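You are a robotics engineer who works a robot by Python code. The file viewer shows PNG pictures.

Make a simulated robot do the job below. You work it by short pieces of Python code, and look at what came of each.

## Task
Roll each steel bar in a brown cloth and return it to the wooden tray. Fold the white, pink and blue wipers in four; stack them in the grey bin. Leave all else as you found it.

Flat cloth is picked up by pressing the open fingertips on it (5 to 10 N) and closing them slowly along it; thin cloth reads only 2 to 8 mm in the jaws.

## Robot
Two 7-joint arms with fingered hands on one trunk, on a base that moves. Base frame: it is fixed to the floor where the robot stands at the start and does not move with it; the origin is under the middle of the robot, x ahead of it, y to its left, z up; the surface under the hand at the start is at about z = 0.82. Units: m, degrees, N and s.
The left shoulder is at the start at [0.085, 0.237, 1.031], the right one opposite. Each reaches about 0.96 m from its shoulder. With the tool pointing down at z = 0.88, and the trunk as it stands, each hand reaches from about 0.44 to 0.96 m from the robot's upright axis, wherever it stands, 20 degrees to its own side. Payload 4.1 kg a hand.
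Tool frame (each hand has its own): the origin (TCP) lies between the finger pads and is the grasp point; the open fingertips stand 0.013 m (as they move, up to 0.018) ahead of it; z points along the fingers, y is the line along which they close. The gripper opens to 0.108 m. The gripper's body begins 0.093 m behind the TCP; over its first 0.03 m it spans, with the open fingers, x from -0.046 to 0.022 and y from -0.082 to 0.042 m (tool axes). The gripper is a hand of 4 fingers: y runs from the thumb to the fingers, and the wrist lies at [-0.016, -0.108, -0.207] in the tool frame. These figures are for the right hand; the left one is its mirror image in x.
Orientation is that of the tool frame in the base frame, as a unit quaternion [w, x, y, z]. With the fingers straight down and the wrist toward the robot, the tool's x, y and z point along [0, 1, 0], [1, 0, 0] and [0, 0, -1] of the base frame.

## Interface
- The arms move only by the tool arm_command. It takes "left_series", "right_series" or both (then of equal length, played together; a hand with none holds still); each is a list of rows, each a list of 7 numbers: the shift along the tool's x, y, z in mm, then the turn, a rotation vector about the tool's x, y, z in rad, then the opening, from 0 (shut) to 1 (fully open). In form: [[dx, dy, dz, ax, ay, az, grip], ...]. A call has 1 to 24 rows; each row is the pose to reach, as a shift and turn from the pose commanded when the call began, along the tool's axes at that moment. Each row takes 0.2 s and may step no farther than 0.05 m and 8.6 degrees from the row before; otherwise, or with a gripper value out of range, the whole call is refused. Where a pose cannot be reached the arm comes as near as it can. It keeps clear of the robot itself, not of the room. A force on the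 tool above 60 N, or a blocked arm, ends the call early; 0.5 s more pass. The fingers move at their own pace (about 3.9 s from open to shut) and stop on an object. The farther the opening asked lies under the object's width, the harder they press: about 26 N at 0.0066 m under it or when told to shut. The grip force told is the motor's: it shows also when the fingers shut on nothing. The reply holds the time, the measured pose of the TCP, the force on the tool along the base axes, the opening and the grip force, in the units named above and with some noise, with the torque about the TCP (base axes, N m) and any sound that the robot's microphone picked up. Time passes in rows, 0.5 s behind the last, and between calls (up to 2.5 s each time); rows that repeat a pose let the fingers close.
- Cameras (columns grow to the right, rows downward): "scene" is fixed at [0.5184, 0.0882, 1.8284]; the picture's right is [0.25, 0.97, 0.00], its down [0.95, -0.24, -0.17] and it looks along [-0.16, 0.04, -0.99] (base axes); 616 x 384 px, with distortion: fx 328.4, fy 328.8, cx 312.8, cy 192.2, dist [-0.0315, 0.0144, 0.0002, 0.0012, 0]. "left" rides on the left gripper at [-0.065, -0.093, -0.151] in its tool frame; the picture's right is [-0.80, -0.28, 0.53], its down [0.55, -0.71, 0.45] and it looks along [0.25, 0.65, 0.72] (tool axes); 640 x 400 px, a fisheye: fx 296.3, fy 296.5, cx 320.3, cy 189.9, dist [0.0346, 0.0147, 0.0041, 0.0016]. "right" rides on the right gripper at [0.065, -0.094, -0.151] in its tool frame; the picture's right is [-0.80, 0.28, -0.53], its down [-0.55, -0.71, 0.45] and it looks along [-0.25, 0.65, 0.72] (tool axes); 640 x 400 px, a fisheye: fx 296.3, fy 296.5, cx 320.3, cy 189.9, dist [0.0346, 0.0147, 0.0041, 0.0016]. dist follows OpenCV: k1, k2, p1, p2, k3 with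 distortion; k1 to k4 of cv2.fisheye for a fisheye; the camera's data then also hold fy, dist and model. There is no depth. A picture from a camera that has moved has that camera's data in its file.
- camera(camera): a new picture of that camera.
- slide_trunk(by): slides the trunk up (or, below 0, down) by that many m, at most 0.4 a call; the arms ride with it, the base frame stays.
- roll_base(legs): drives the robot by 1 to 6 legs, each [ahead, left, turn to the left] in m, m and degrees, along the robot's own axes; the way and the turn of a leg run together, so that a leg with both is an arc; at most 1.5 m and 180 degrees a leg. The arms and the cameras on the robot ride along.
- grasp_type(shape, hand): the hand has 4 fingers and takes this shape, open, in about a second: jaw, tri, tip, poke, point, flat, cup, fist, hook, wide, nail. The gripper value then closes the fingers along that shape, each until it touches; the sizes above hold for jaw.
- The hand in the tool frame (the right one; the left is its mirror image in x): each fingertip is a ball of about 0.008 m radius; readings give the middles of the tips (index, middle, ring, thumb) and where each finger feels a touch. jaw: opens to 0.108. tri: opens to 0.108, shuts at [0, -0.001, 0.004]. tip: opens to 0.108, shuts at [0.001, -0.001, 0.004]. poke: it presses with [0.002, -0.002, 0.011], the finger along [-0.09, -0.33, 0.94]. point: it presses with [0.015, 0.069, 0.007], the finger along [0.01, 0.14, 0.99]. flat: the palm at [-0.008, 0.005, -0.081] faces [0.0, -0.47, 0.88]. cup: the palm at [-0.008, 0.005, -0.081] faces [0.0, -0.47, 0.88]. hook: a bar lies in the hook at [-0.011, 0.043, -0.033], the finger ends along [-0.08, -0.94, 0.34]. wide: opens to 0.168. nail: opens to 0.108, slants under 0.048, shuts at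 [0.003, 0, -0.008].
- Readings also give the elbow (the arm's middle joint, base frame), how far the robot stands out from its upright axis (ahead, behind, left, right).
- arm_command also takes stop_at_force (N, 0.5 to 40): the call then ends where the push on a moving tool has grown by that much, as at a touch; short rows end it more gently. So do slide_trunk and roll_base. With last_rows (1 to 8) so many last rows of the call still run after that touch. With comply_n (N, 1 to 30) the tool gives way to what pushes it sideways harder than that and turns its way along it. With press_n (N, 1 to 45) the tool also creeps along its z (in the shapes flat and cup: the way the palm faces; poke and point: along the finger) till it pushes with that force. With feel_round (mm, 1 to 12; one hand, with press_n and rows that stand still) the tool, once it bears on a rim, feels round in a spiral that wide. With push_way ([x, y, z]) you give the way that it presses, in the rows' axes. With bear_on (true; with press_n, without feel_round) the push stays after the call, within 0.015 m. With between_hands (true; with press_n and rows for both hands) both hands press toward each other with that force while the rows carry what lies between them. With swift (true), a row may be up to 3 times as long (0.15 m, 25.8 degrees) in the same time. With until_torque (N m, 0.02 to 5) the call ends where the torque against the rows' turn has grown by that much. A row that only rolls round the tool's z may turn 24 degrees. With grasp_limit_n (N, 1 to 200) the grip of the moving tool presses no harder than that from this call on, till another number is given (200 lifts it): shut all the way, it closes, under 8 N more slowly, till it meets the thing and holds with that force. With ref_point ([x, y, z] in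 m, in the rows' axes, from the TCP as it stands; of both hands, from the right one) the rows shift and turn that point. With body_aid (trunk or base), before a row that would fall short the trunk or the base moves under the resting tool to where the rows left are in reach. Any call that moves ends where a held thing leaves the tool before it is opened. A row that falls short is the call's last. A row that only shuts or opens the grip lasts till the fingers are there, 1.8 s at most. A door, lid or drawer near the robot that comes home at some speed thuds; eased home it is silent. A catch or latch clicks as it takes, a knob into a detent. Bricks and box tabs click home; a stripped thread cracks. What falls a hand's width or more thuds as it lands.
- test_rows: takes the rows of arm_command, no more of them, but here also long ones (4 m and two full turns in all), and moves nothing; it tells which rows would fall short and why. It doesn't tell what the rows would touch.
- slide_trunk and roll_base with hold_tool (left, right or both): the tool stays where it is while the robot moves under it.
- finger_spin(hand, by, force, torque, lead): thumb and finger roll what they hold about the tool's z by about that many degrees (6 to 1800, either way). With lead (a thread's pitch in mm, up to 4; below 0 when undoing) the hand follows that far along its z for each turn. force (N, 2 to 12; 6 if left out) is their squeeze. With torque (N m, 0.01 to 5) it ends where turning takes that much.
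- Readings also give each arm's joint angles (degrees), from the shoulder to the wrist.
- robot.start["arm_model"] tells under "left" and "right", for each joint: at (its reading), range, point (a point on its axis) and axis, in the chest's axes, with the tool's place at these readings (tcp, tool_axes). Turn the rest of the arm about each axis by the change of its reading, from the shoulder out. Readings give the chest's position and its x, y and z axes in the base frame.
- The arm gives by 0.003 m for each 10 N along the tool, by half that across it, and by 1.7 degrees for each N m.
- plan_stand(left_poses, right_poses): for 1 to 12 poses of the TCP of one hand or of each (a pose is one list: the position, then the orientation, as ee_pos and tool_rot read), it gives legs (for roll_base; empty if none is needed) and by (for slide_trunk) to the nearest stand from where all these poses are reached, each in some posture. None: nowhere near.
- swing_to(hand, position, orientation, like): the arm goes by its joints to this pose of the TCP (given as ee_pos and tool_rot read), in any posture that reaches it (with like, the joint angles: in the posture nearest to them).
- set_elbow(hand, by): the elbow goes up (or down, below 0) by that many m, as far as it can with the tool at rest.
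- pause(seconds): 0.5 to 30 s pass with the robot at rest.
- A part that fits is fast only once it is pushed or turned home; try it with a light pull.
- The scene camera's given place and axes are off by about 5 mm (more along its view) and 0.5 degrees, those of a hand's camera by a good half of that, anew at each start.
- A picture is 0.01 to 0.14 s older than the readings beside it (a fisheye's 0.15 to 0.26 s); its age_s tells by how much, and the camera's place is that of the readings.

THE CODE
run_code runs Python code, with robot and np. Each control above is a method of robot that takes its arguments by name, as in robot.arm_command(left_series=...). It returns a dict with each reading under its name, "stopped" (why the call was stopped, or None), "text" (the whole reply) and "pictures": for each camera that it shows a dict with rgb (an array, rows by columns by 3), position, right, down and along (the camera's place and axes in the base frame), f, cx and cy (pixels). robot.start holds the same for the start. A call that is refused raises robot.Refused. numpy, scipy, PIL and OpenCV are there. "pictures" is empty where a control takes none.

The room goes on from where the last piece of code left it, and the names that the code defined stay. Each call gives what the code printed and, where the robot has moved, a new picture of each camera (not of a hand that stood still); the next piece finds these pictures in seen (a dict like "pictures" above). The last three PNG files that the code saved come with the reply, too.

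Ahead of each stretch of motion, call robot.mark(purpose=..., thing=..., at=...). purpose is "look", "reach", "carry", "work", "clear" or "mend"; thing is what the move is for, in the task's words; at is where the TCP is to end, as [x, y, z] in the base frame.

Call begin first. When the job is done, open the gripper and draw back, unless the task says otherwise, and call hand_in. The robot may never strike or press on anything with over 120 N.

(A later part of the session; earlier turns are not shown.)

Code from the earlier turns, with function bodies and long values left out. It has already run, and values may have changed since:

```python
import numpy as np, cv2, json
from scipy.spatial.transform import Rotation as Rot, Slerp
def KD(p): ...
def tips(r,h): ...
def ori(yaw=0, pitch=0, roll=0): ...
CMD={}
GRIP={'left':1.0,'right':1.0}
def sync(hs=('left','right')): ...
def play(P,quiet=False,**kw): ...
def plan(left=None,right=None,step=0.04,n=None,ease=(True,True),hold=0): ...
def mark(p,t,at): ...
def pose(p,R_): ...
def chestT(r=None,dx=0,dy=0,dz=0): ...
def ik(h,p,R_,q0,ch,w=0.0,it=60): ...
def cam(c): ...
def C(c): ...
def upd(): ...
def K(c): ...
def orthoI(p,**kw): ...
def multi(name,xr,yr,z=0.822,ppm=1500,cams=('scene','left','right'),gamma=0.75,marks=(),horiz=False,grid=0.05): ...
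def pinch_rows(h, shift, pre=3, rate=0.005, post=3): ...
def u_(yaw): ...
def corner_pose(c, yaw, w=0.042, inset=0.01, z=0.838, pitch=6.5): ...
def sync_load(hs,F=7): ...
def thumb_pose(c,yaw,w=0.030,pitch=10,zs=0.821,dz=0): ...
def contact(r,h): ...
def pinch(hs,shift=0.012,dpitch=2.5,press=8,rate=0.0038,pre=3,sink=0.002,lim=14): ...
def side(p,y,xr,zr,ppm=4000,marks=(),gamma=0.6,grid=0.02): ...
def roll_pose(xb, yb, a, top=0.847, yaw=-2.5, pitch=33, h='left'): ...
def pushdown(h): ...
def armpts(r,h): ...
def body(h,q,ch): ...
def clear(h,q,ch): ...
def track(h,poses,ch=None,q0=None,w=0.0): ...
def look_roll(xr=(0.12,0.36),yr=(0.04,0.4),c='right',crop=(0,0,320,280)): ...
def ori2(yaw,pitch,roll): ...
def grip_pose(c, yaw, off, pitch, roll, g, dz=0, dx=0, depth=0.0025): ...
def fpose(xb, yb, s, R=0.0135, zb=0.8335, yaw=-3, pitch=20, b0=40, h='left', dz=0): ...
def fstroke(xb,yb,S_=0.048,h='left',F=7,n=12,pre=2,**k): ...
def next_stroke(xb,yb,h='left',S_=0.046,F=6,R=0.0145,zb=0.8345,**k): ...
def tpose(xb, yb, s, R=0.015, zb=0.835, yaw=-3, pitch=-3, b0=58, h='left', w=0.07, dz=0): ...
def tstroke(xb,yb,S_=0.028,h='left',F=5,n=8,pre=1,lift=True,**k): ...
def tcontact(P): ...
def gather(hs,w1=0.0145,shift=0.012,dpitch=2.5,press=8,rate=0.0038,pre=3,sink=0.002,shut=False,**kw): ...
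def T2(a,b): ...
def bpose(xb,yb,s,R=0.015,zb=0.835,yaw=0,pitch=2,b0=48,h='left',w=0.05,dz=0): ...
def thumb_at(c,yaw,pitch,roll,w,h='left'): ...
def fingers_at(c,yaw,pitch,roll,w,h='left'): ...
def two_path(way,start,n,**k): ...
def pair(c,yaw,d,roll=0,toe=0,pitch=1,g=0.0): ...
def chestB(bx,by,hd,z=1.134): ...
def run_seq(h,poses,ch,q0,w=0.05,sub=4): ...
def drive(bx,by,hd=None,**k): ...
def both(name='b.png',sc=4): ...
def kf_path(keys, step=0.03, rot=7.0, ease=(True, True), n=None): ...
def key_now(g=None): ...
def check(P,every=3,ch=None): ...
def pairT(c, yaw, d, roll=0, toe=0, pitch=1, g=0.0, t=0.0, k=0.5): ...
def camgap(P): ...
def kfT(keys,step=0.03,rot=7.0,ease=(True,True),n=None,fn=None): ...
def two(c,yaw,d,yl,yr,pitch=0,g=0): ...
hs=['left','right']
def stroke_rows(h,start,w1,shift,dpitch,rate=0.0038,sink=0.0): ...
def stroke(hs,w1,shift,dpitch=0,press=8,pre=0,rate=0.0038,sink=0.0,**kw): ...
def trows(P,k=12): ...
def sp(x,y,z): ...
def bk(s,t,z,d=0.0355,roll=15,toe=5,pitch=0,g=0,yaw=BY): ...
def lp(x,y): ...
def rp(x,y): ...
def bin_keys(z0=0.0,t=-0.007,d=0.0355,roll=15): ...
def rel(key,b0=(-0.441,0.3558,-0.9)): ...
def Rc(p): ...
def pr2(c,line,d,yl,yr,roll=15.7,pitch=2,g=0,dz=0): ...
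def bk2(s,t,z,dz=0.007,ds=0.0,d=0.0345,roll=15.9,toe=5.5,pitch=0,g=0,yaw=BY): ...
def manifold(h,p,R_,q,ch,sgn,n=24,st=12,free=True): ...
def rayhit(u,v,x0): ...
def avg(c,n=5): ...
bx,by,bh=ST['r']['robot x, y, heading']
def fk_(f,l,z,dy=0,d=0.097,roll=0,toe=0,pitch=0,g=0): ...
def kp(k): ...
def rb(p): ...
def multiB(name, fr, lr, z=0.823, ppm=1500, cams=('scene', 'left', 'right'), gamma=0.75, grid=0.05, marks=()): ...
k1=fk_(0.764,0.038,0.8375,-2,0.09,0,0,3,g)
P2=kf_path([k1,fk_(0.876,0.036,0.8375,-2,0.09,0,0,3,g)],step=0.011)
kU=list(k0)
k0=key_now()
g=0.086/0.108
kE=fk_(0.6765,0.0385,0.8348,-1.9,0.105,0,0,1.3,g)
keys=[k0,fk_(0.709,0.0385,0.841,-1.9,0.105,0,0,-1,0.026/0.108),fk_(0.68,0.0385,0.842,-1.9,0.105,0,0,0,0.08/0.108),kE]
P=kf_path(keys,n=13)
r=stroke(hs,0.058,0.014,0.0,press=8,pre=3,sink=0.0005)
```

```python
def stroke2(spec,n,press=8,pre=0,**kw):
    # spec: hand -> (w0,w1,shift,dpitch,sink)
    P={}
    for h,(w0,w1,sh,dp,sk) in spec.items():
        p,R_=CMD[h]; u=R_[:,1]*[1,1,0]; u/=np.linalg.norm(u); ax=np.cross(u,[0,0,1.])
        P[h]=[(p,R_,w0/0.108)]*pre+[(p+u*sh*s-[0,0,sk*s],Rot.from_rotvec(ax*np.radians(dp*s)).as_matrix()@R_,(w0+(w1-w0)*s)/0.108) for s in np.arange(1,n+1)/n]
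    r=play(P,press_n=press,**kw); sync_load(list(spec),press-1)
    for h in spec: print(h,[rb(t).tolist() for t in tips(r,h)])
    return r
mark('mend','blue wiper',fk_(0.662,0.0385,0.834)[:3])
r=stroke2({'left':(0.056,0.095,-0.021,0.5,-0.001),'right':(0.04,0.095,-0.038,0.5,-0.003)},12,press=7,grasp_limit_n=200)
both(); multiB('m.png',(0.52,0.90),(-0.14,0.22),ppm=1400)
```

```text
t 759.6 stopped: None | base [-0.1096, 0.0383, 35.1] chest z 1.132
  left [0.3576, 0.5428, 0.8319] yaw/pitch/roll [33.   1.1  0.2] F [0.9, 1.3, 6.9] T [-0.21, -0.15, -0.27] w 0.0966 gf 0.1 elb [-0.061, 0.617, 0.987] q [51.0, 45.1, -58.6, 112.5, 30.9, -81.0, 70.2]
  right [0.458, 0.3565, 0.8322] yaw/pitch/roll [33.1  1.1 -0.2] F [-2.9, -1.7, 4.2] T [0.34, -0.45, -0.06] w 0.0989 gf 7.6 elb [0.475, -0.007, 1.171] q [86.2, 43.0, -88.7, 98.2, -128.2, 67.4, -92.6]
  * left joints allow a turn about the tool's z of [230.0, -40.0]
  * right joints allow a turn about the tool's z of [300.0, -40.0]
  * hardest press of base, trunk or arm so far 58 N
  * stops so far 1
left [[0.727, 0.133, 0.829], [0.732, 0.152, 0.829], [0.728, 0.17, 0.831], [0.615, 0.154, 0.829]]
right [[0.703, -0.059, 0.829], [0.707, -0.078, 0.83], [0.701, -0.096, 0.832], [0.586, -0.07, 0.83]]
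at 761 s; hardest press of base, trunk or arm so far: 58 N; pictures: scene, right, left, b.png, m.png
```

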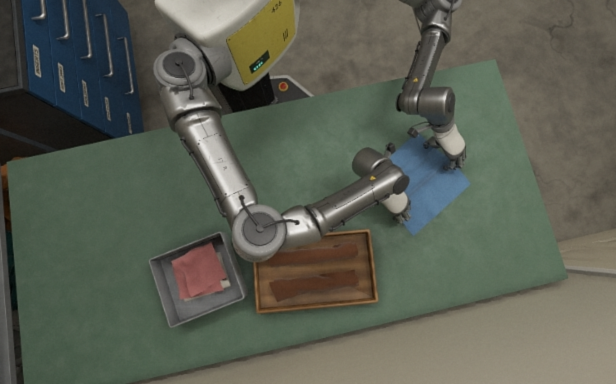

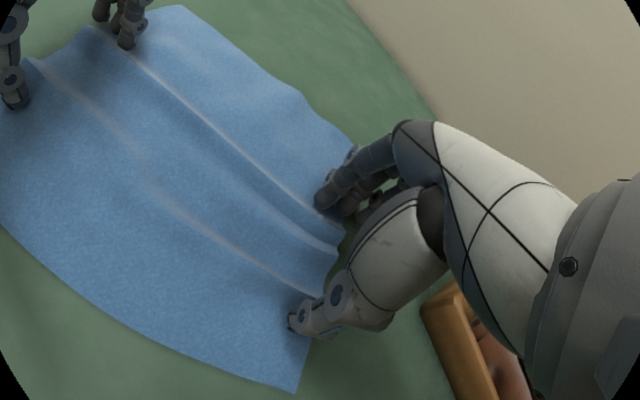

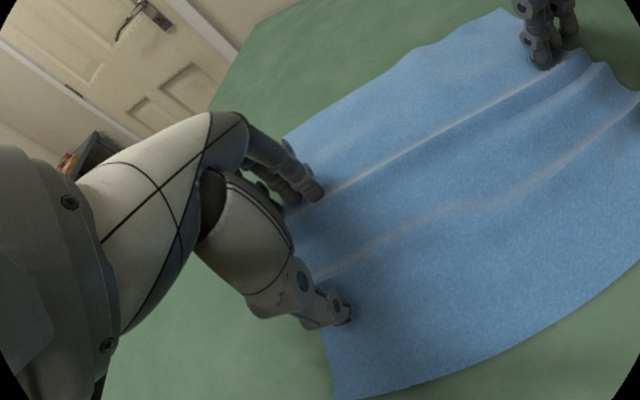

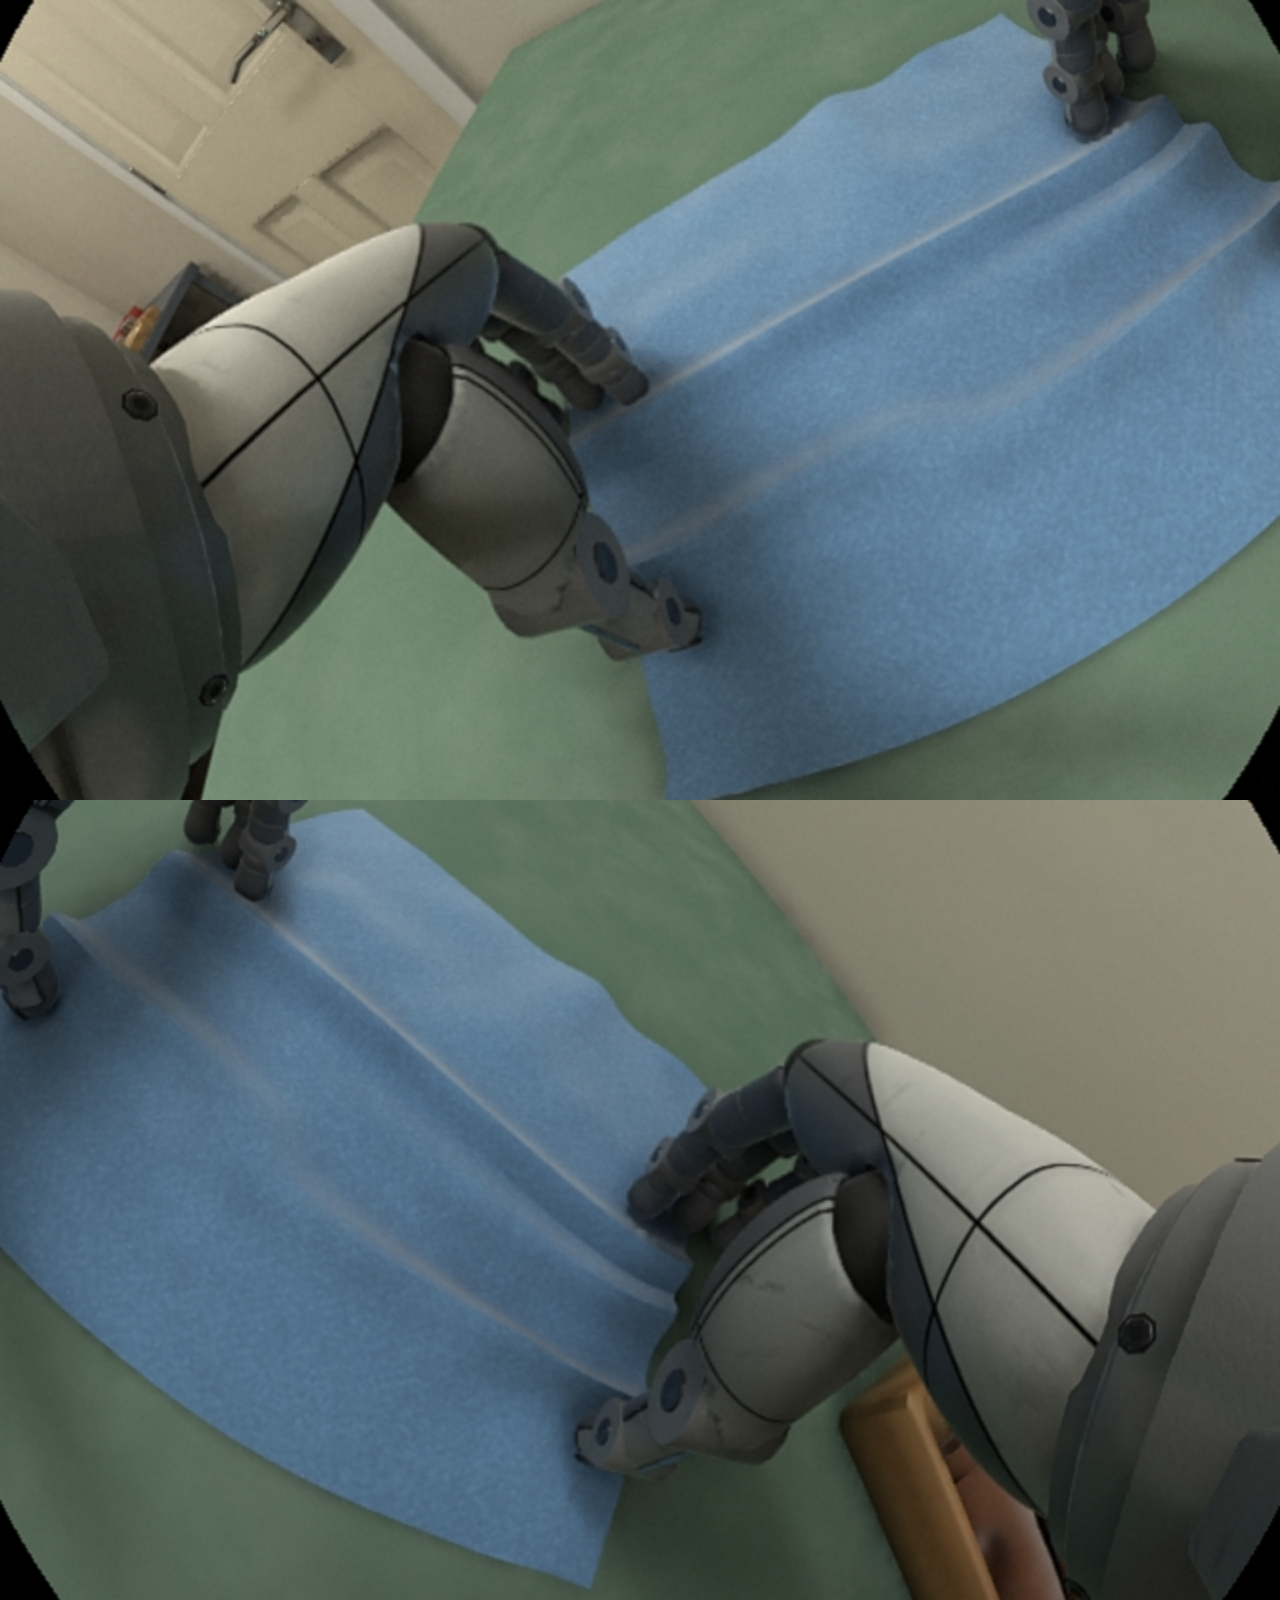

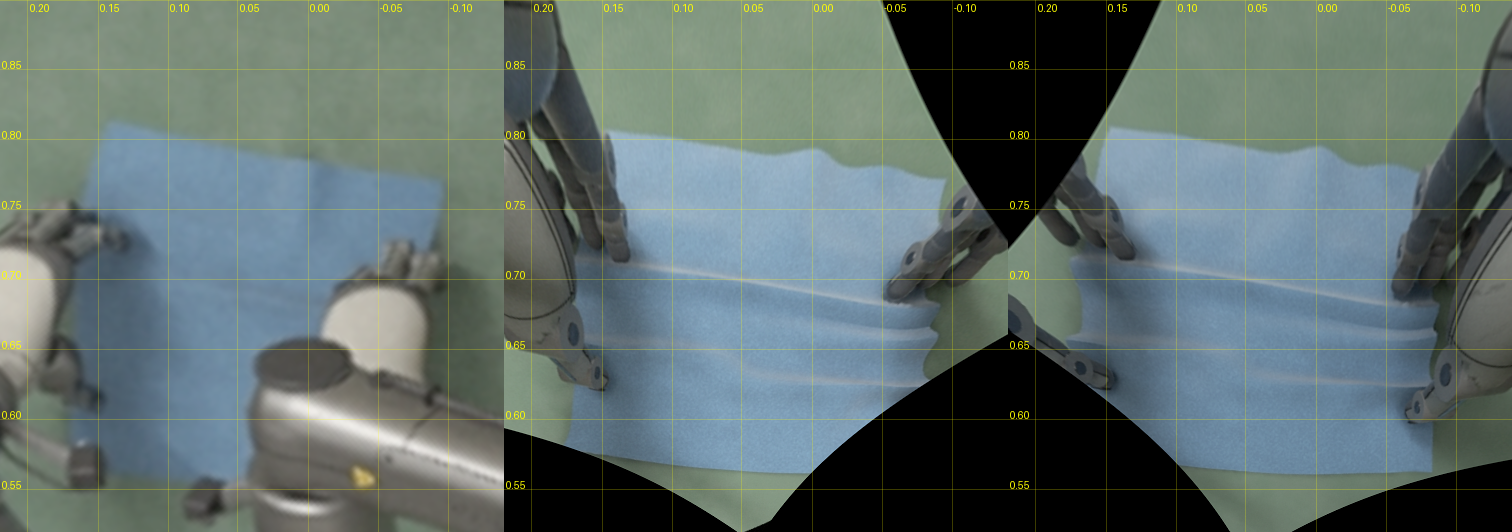

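```python
def hp(f,l,z,dy,pitch,w,roll=0): return (np.array([bx,by,z])+u_(bh)*f+u_(bh+90)*l,ori(bh+dy,pitch,roll),w/0.108)
Lp=hp(0.6835,0.147,0.835,-3,0.6,0.059); Rp=hp(0.6575,-0.059,0.835,-4,0.6,0.049)
up=np.array([0,0,0.013])
P=plan(left=[(CMD['left'][0]+up,CMD['left'][1],0.088/0.108),(Lp[0]+up,Lp[1],Lp[2]),Lp],right=[(CMD['right'][0]+up,CMD['right'][1],0.086/0.108),(Rp[0]+up,Rp[1],Rp[2]),Rp],n=12)
for h in hs:
    g0=GRIP[h]; g1=P[h][-1][2]; P[h]=[(p,R_,g0+(g1-g0)*min(1,max(0,(i-0.5)/9))) for i,(p,R_,g) in enumerate(P[h])]
print(camgap(P),[round(x[0][2],3) for x in P['left']],[round(x[2]*0.108,3) for x in P['right']])
mark('mend','blue wiper',(Lp[0]+Rp[0])/2)
r=play(P); 
for h in hs: print(h,[rb(t).tolist() for t in tips(r,h)])
both(); multiB('m.png',(0.52,0.90),(-0.14,0.22),ppm=1400)
```

```text
0.07690412945585241 [np.float64(0.832), np.float64(0.835), np.float64(0.839), np.float64(0.842), np.float64(0.845), np.float64(0.846), np.float64(0.847), np.float64(0.847), np.float64(0.843), np.float64(0.839), np.float64(0.836), np.float64(0.835)] [np.float64(0.095), np.float64(0.092), np.float64(0.087), np.float64(0.082), np.float64(0.077), np.float64(0.072), np.float64(0.067), np.float64(0.062), np.float64(0.057), np.float64(0.052), np.float64(0.049), np.float64(0.049)]
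t 763.4 stopped: None | base [-0.1096, 0.0383, 35.1] chest z 1.1319
  left [0.3646, 0.5519, 0.8338] yaw/pitch/roll [32.1  0.7  0.1] F [0.9, 2.6, 1.6] T [-0.47, 0.14, -0.21] w 0.0592 gf 0.2 elb [-0.058, 0.618, 0.99] q [51.6, 45.1, -57.9, 110.7, 32.4, -79.5, 68.0]
  right [0.4625, 0.3689, 0.8343] yaw/pitch/roll [31.3  0.5 -0.1] F [-0.1, -0.7, 1.8] T [0.17, 0.08, 0.12] w 0.0488 gf 0.1 elb [0.472, 0.003, 1.17] q [86.6, 41.4, -88.2, 95.2, -126.8, 68.0, -92.8]
  * left joints allow a turn about the tool's z of [220.0, -40.0]
  * right joints allow a turn about the tool's z of [300.0, -50.0]
  * hardest press of base, trunk or arm so far 58 N
  * stops so far 1
left [[0.72, 0.137, 0.83], [0.722, 0.156, 0.831], [0.723, 0.173, 0.834], [0.647, 0.154, 0.831]]
right [[0.69, -0.051, 0.831], [0.69, -0.071, 0.83], [0.69, -0.088, 0.834], [0.626, -0.06, 0.831]]
at 763 s; hardest press of base, trunk or arm so far: 58 N; pictures: scene, right, left, b.png, m.png
```

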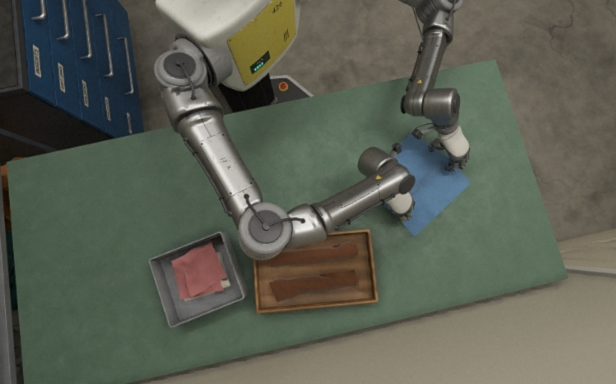

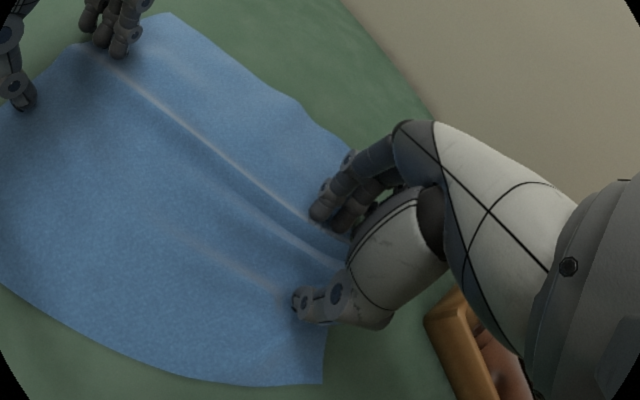

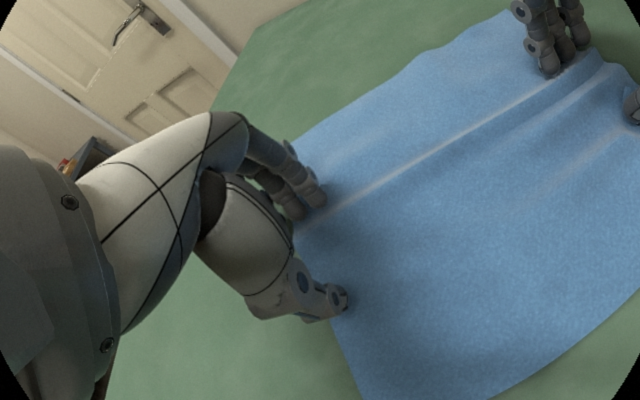

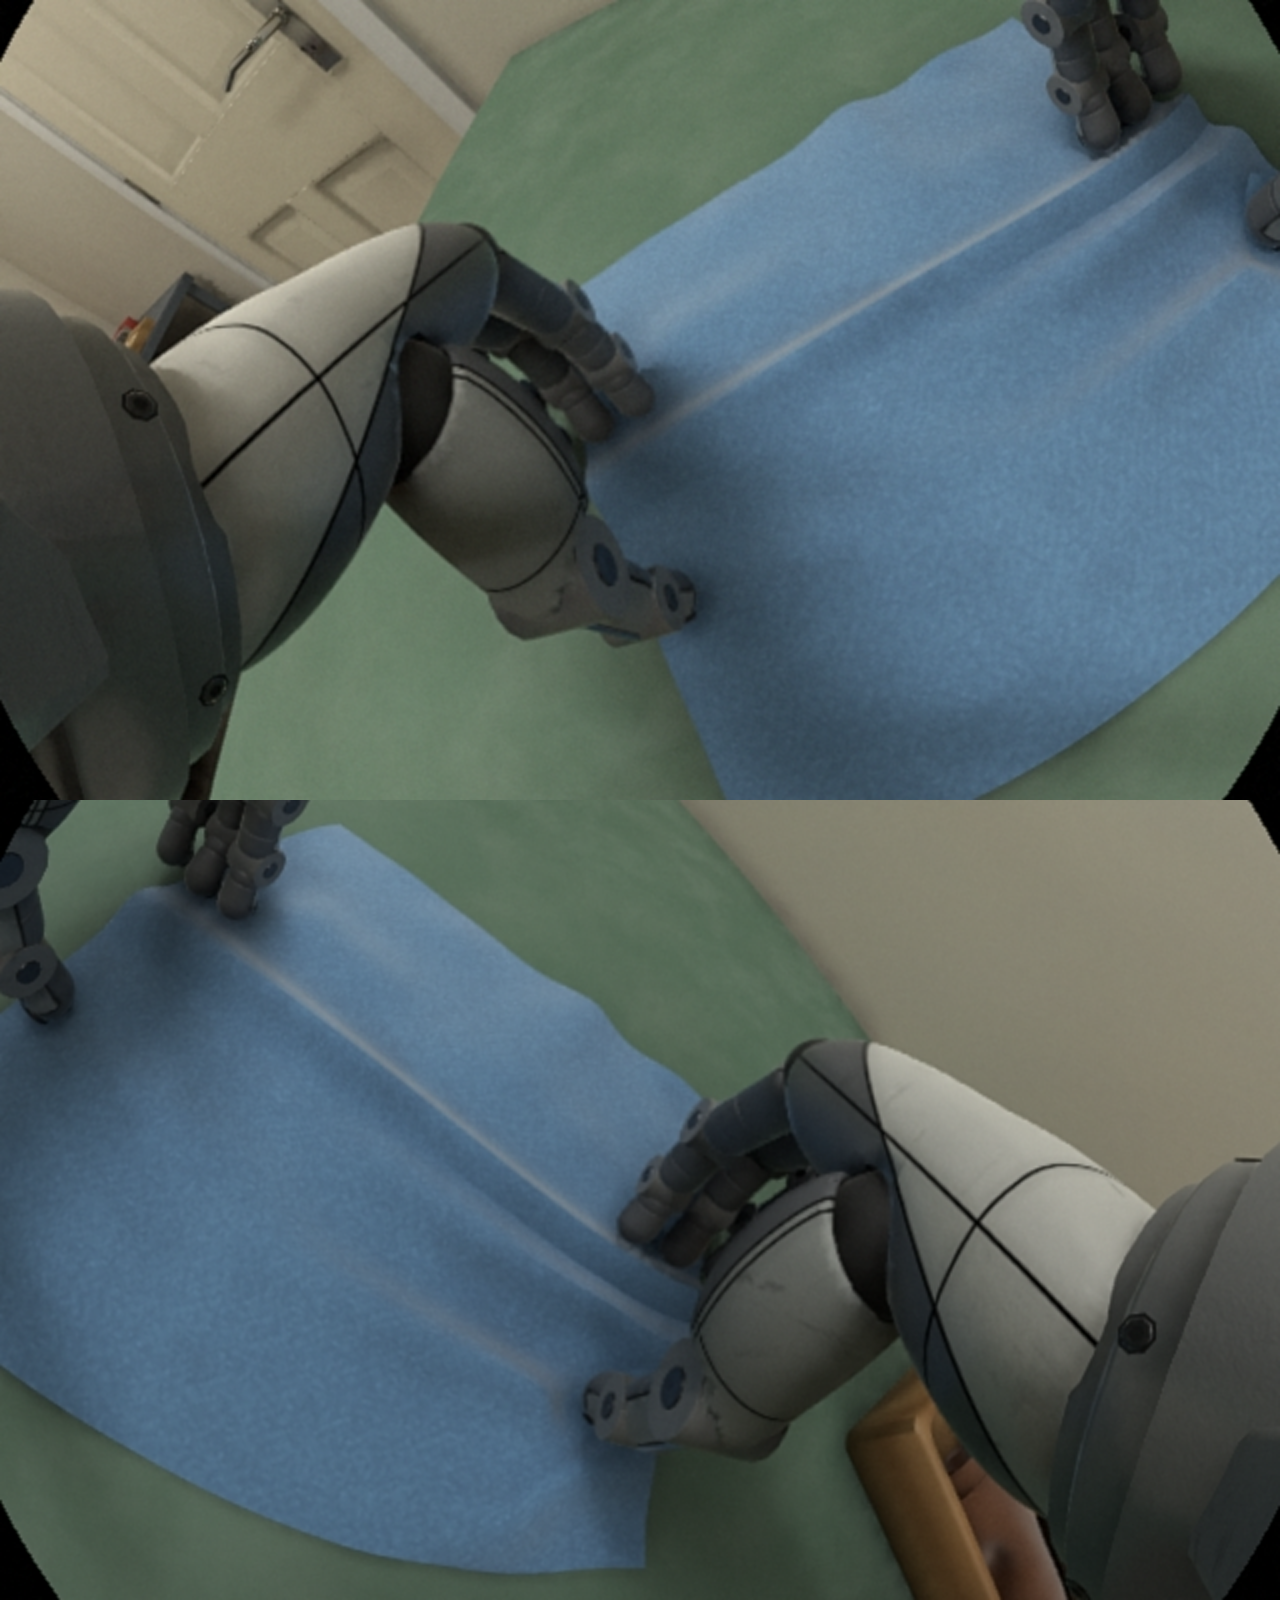

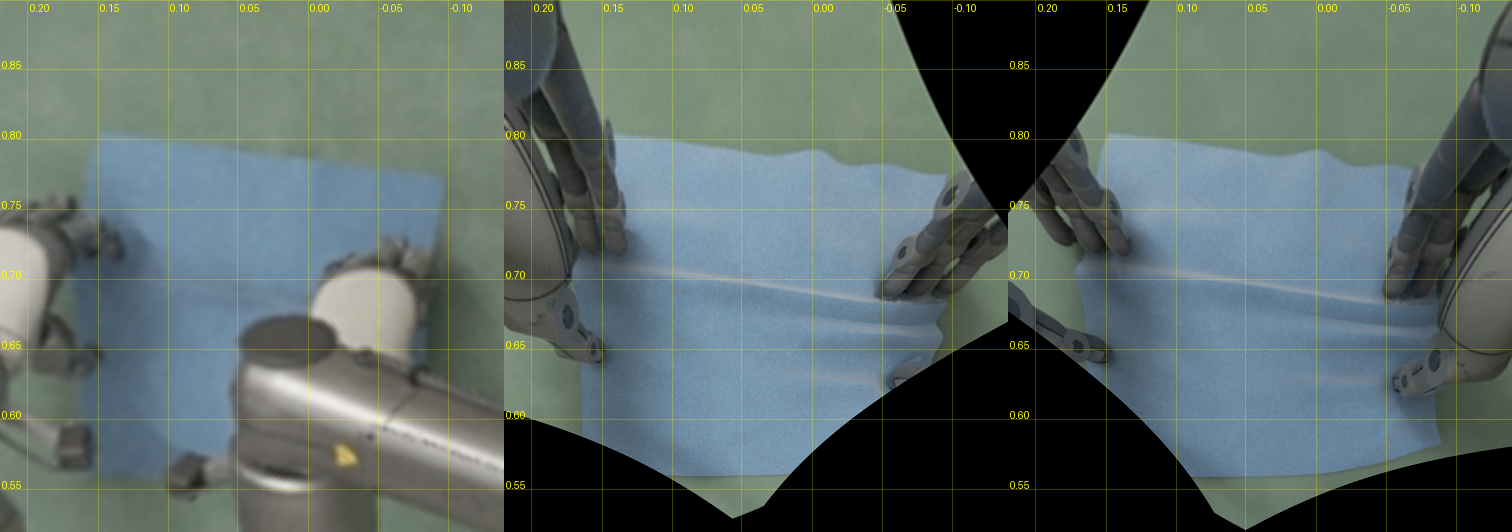

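```python
Lp=hp(0.6735,0.146,0.835,-3,0.6,0.070); up=np.array([0,0,0.007])
P=plan(left=[(CMD['left'][0]+up,CMD['left'][1],0.062/0.108),(Lp[0]+up,Lp[1],Lp[2]),Lp],n=5)
mark('mend','blue wiper',Lp[0])
r=play(P,quiet=True); print(r['left_gripper_width'])
mark('work','blue wiper',fk_(0.645,0.043,0.832)[:3])
r=stroke2({'left':(0.070,0.030,-0.020,0,0.001),'right':(0.049,0.028,-0.0105,0,0.0005)},10,press=9,pre=3)
both(); multiB('m.png',(0.52,0.90),(-0.14,0.22),ppm=1400)
```

```text
0.0696
t 767.9 stopped: None | base [-0.1096, 0.0383, 35.1] chest z 1.132
  left [0.3403, 0.5346, 0.8313] yaw/pitch/roll [32.1  0.9 -0. ] F [1.1, 2.6, 7.1] T [-0.36, -0.04, -0.17] w 0.0202 gf 5.8 elb [-0.074, 0.619, 0.982] q [49.0, 46.2, -57.7, 116.1, 30.5, -82.0, 70.1]
  right [0.4543, 0.3638, 0.8318] yaw/pitch/roll [31.2  0.9 -0. ] F [0.3, 0.5, 6.2] T [0.09, -0.18, 0.06] w 0.0217 gf 4.4 elb [0.472, 0.002, 1.169] q [86.4, 41.5, -88.4, 97.1, -128.0, 68.9, -90.9]
  * left joints allow a turn about the tool's z of [230.0, -50.0]
  * right joints allow a turn about the tool's z of [300.0, -50.0]
  * hardest press of base, trunk or arm so far 58 N
  * stops so far 1
left [[0.665, 0.139, 0.83], [0.67, 0.157, 0.829], [0.672, 0.173, 0.83], [0.649, 0.146, 0.833]]
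right [[0.664, -0.051, 0.829], [0.665, -0.069, 0.829], [0.663, -0.086, 0.83], [0.642, -0.056, 0.832]]
at 769 s; hardest press of base, trunk or arm so far: 58 N; pictures: scene, right, left, b.png, m.png
```

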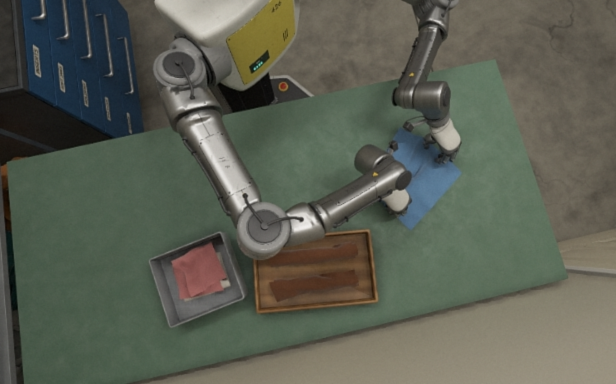

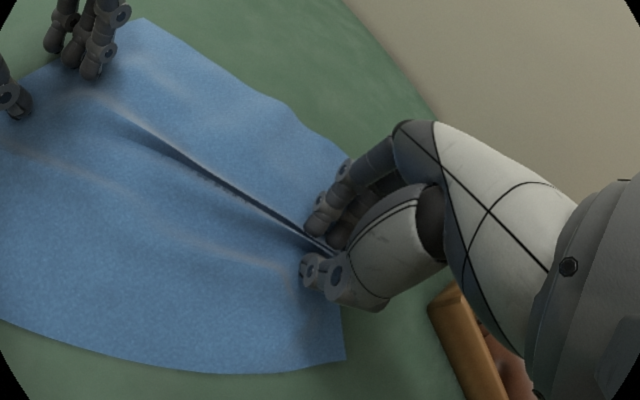

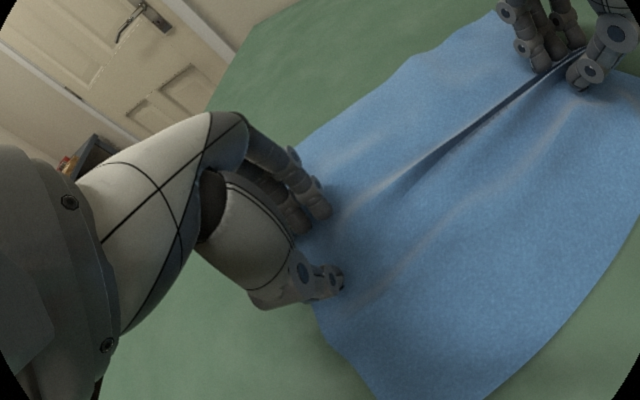

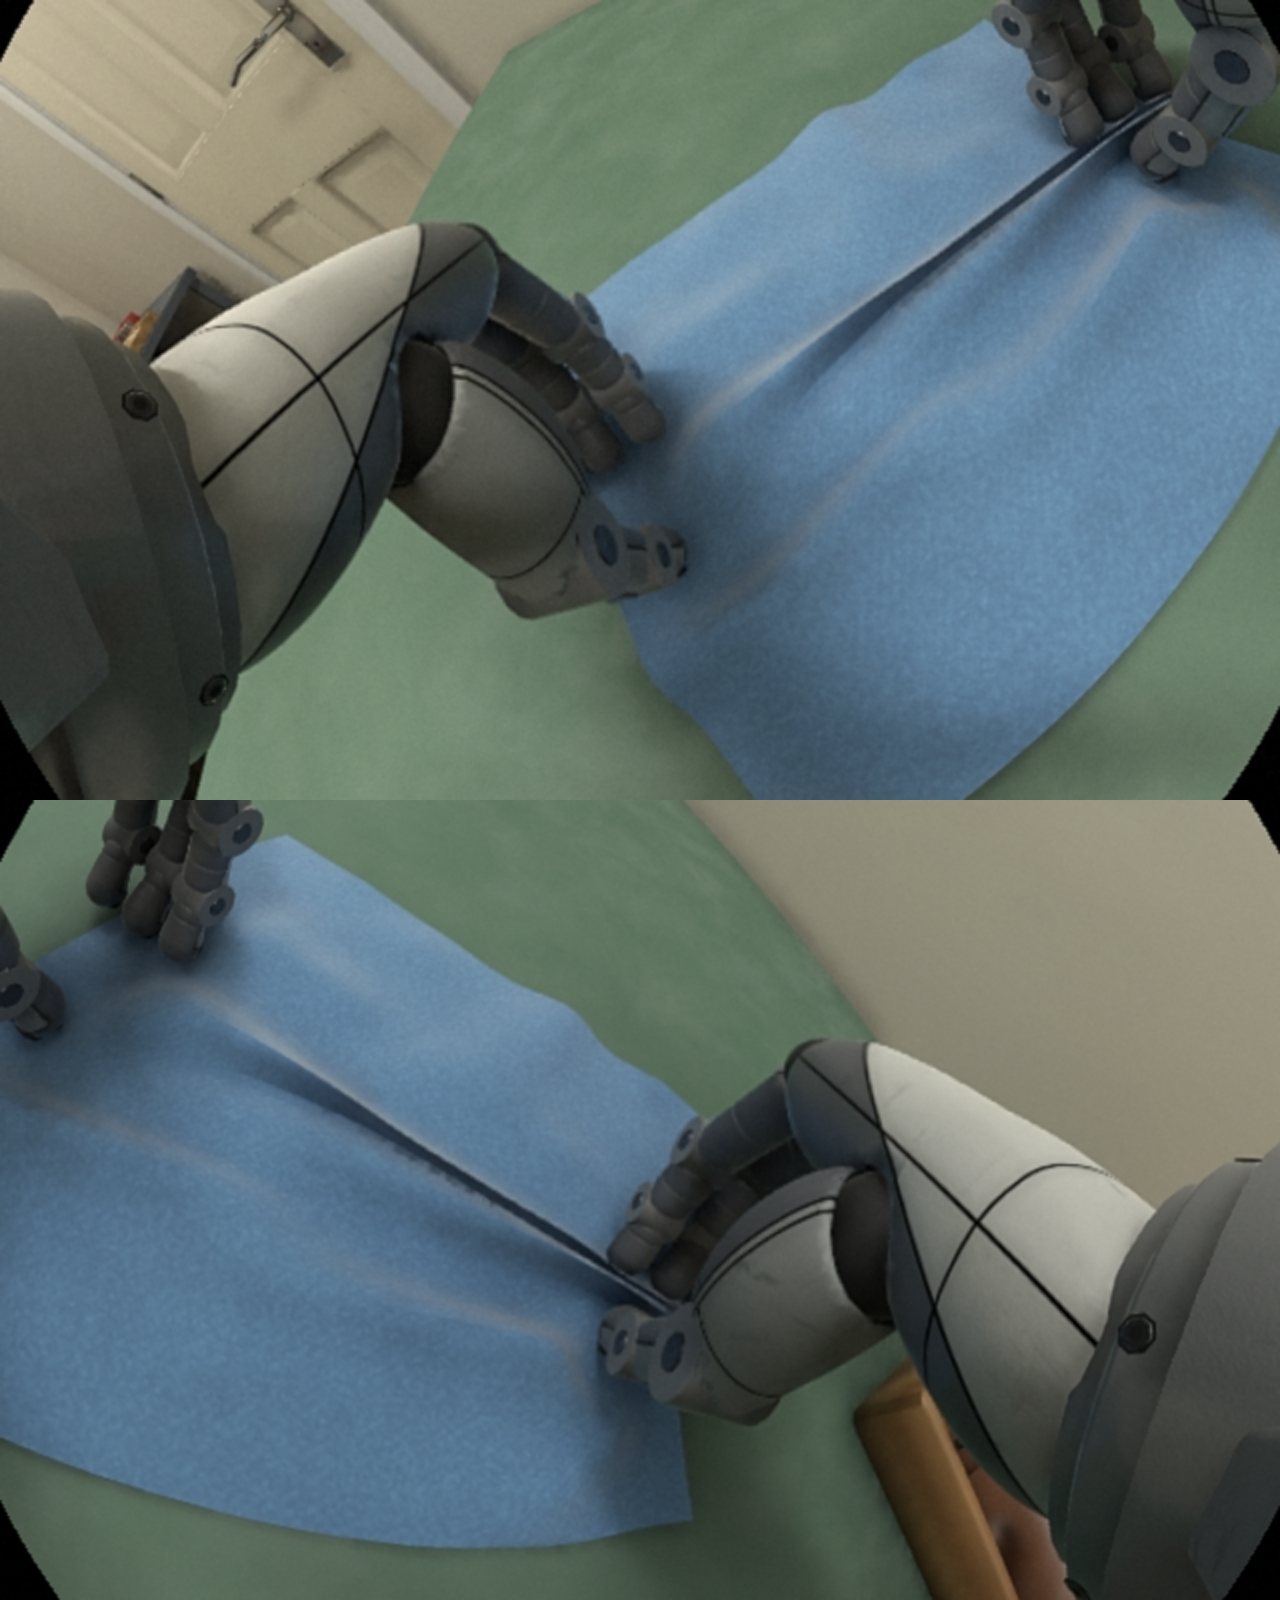

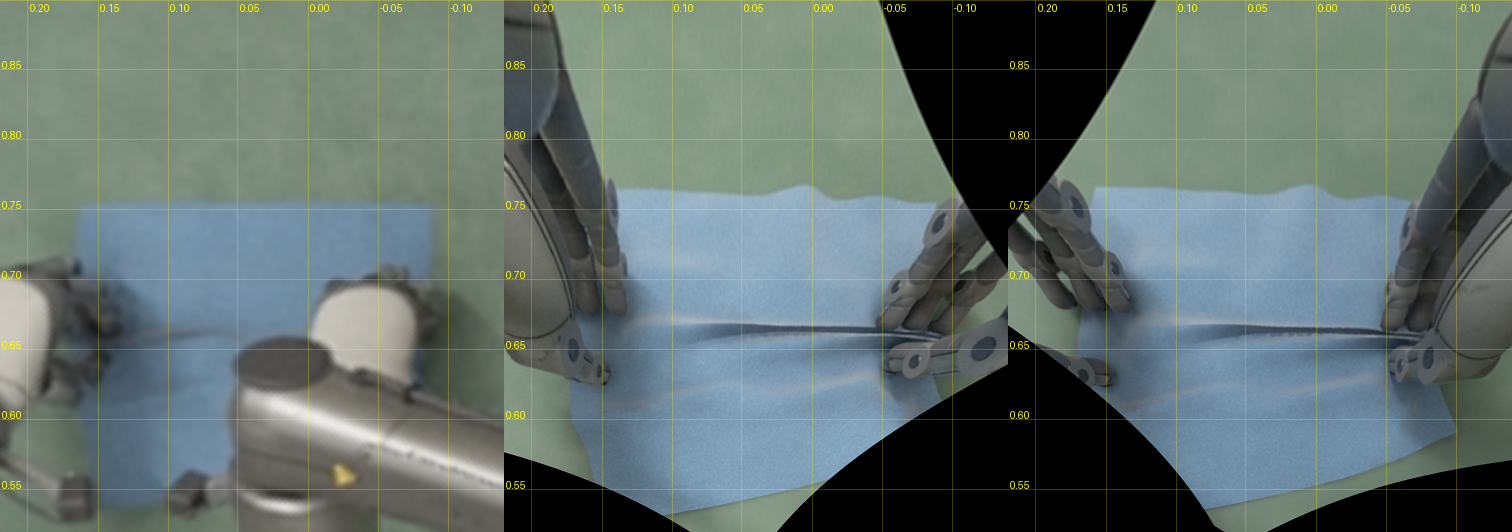

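```python
both(); multiB('m.png',(0.48,0.82),(-0.14,0.22),ppm=1400)
```

```text
at 769 s; hardest press of base, trunk or arm so far: 58 N; pictures: b.png, m.png
```

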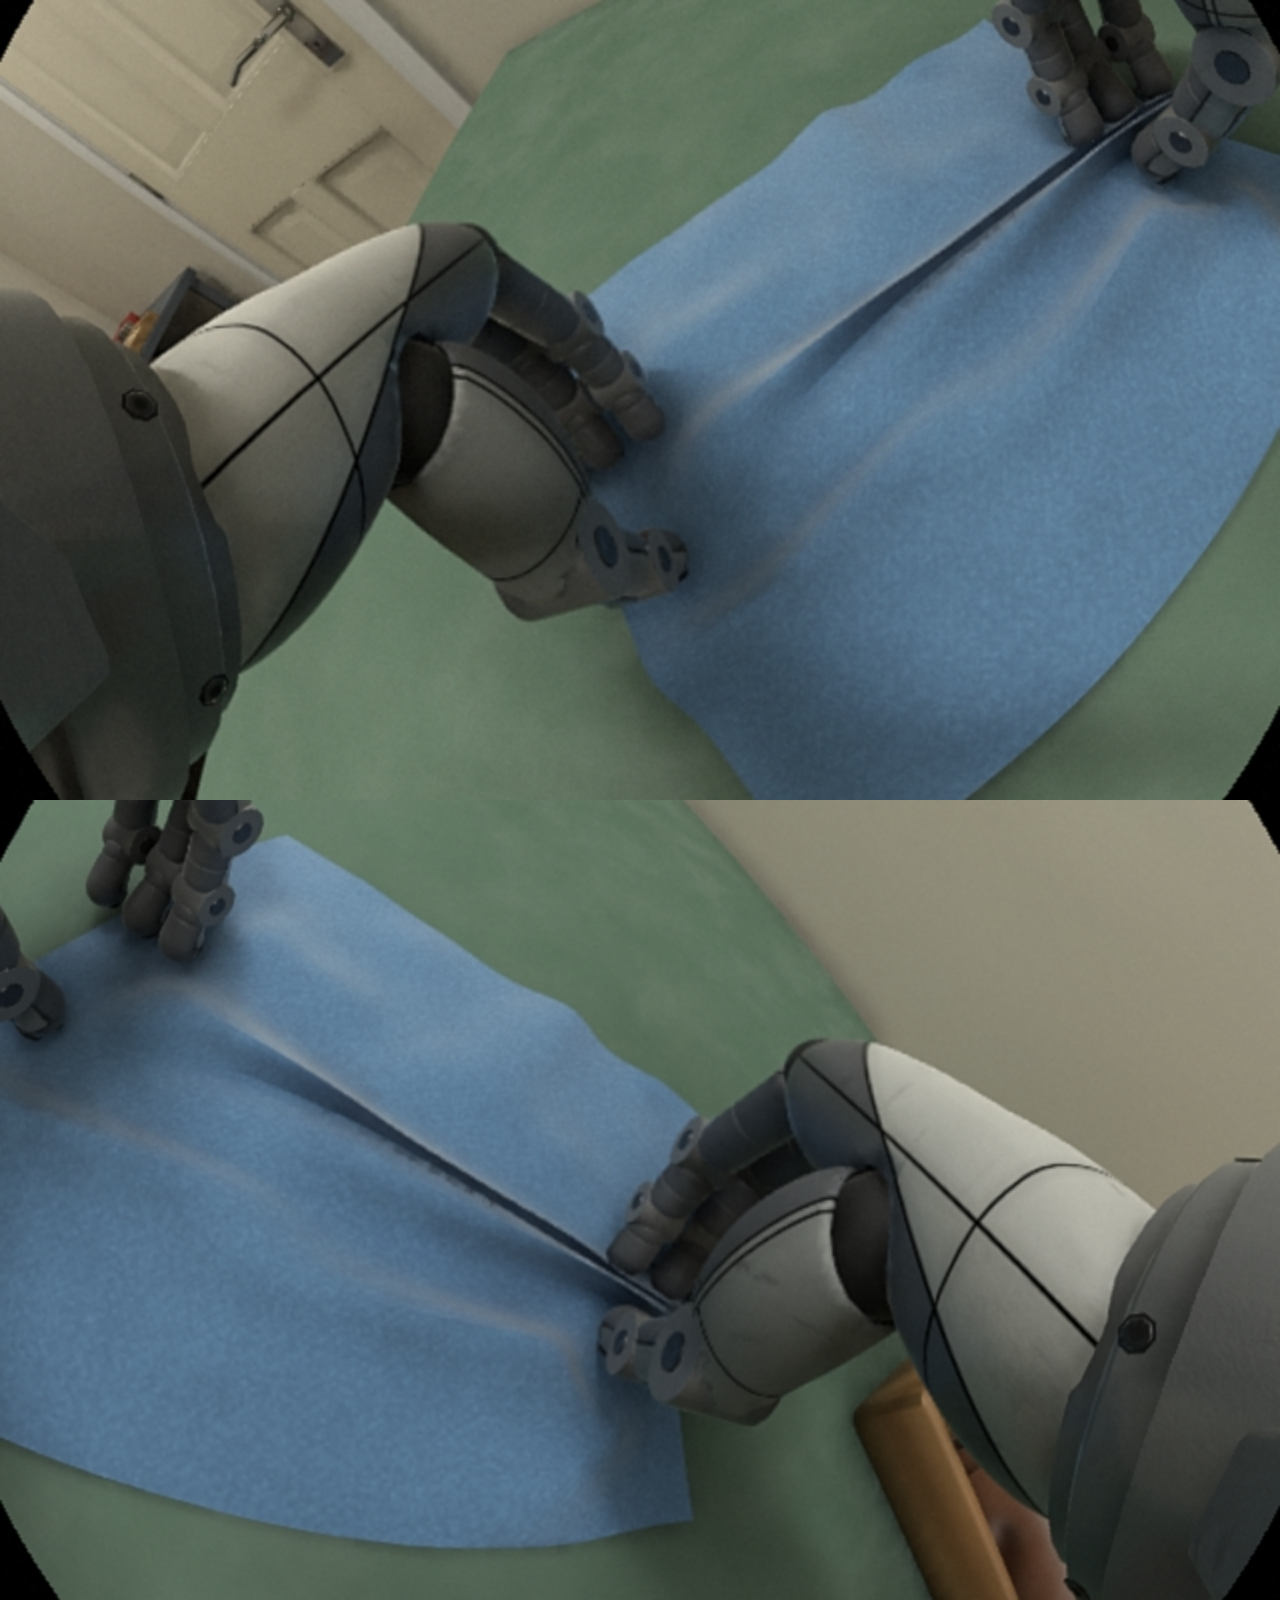

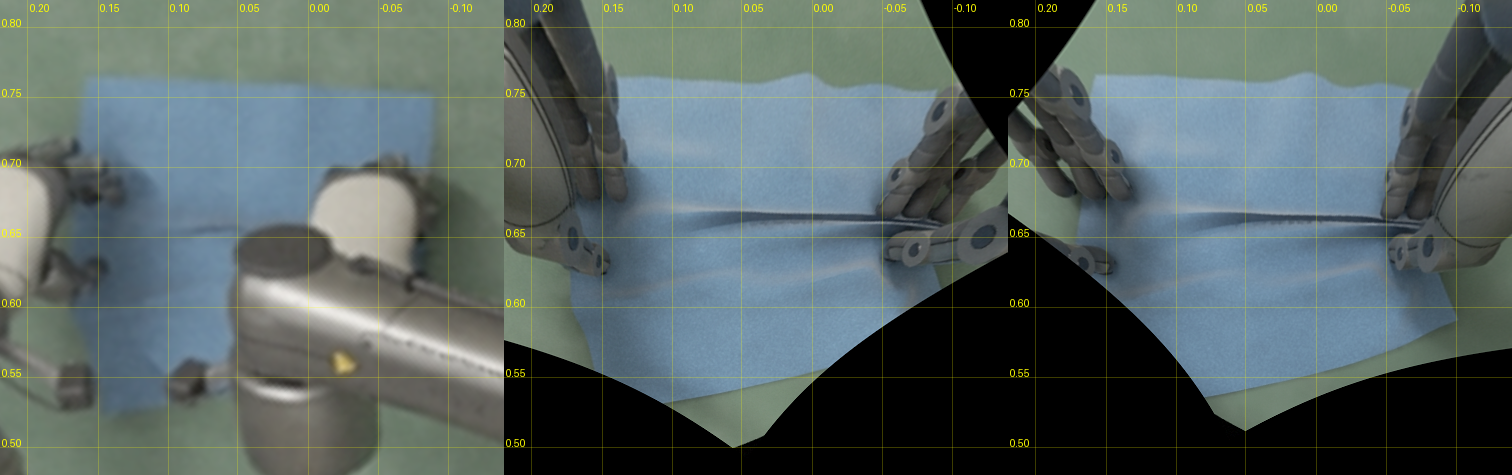

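```python
mark('work','blue wiper',CMD['right'][0])
r=gather(['right'],w1=0.018,shift=0.0,dpitch=0.3,press=7,pre=0,sink=0.0,shut=True,grasp_limit_n=14)
sync(['left']); GRIP['left']=0.03/0.108
Lp=hp(0.625,0.140,0.835,4,1.6,0.100); up=np.array([0,0,0.009])
P=plan(left=[(CMD['left'][0]+up,CMD['left'][1],0.036/0.108),(Lp[0]+up,Lp[1],0.096/0.108),Lp],n=14)
g0=0.03/0.108; P['left']=[(p,R_,g0+(Lp[2]-g0)*min(1,(i+1)/12.5)) for i,(p,R_,g) in enumerate(P['left'])]
print(camgap({'left':P['left'],'right':[(*CMD['right'],0)]*14}),[round(x[0][2],3) for x in P['left']])
mark('mend','blue wiper',Lp[0])
r=play(P,grasp_limit_n=200); print([rb(t).tolist() for t in tips(r,'left')], r['right_gripper_width'], r['right_gripper_force'])
both(); multiB('m.png',(0.48,0.82),(-0.14,0.22),ppm=1400)
```

```text
t 770.2 stopped: stopped in row 3 (left hand): the held thing left the tool; the commanded pose is now the measured one | base [-0.1096, 0.0383, 35.1] chest z 1.1315
  right [0.4544, 0.3643, 0.8328] yaw/pitch/roll [31.2  0.5 -0.1] F [-0.7, -0.2, -0.6] T [0.18, 0.06, 0.01] w 0.0166 gf 12.6 elb [0.472, 0.002, 1.17] q [86.6, 41.6, -88.3, 97.0, -127.3, 68.9, -91.4]
  * right joints allow a turn about the tool's z of [300.0, -50.0]
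  * hardest press of base, trunk or arm so far 58 N
  * stops so far 1
  * stopped in row 3 (left hand) the held thing left the tool; the commanded pose is now the measured one
right [[0.008, 0.012, 0.0019], [-0.0099, 0.014, 0.0032], [-0.0265, 0.0126, 0.0018], [0.0024, -0.0053, 0.0001]] tips z [0.831  0.8297 0.8312 0.8327]
0.06010848000890435 [np.float64(0.836), np.float64(0.84), np.float64(0.843), np.float64(0.843), np.float64(0.844), np.float64(0.844), np.float64(0.844), np.float64(0.844), np.float64(0.844), np.float64(0.844), np.float64(0.844), np.float64(0.84), np.float64(0.837), np.float64(0.835)]
t 773.6 stopped: None | base [-0.1096, 0.0383, 35.1] chest z 1.1319
  left [0.3209, 0.5121, 0.8342] yaw/pitch/roll [38.9  1.6  0. ] F [0.9, 1.6, -0.2] T [-0.26, -0.11, -0.02] w 0.0979 gf 0.2 elb [-0.072, 0.611, 0.967] q [47.5, 44.4, -58.2, 121.4, 25.9, -91.2, 78.4]
  * left joints allow a turn about the tool's z of [250.0, -50.0]
  * hardest press of base, trunk or arm so far 58 N
  * stops so far 1
[[0.682, 0.135, 0.832], [0.681, 0.154, 0.832], [0.681, 0.172, 0.836], [0.567, 0.144, 0.831]] 0.0112 0.4
at 774 s; hardest press of base, trunk or arm so far: 58 N; pictures: scene, right, left, b.png, m.png
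```

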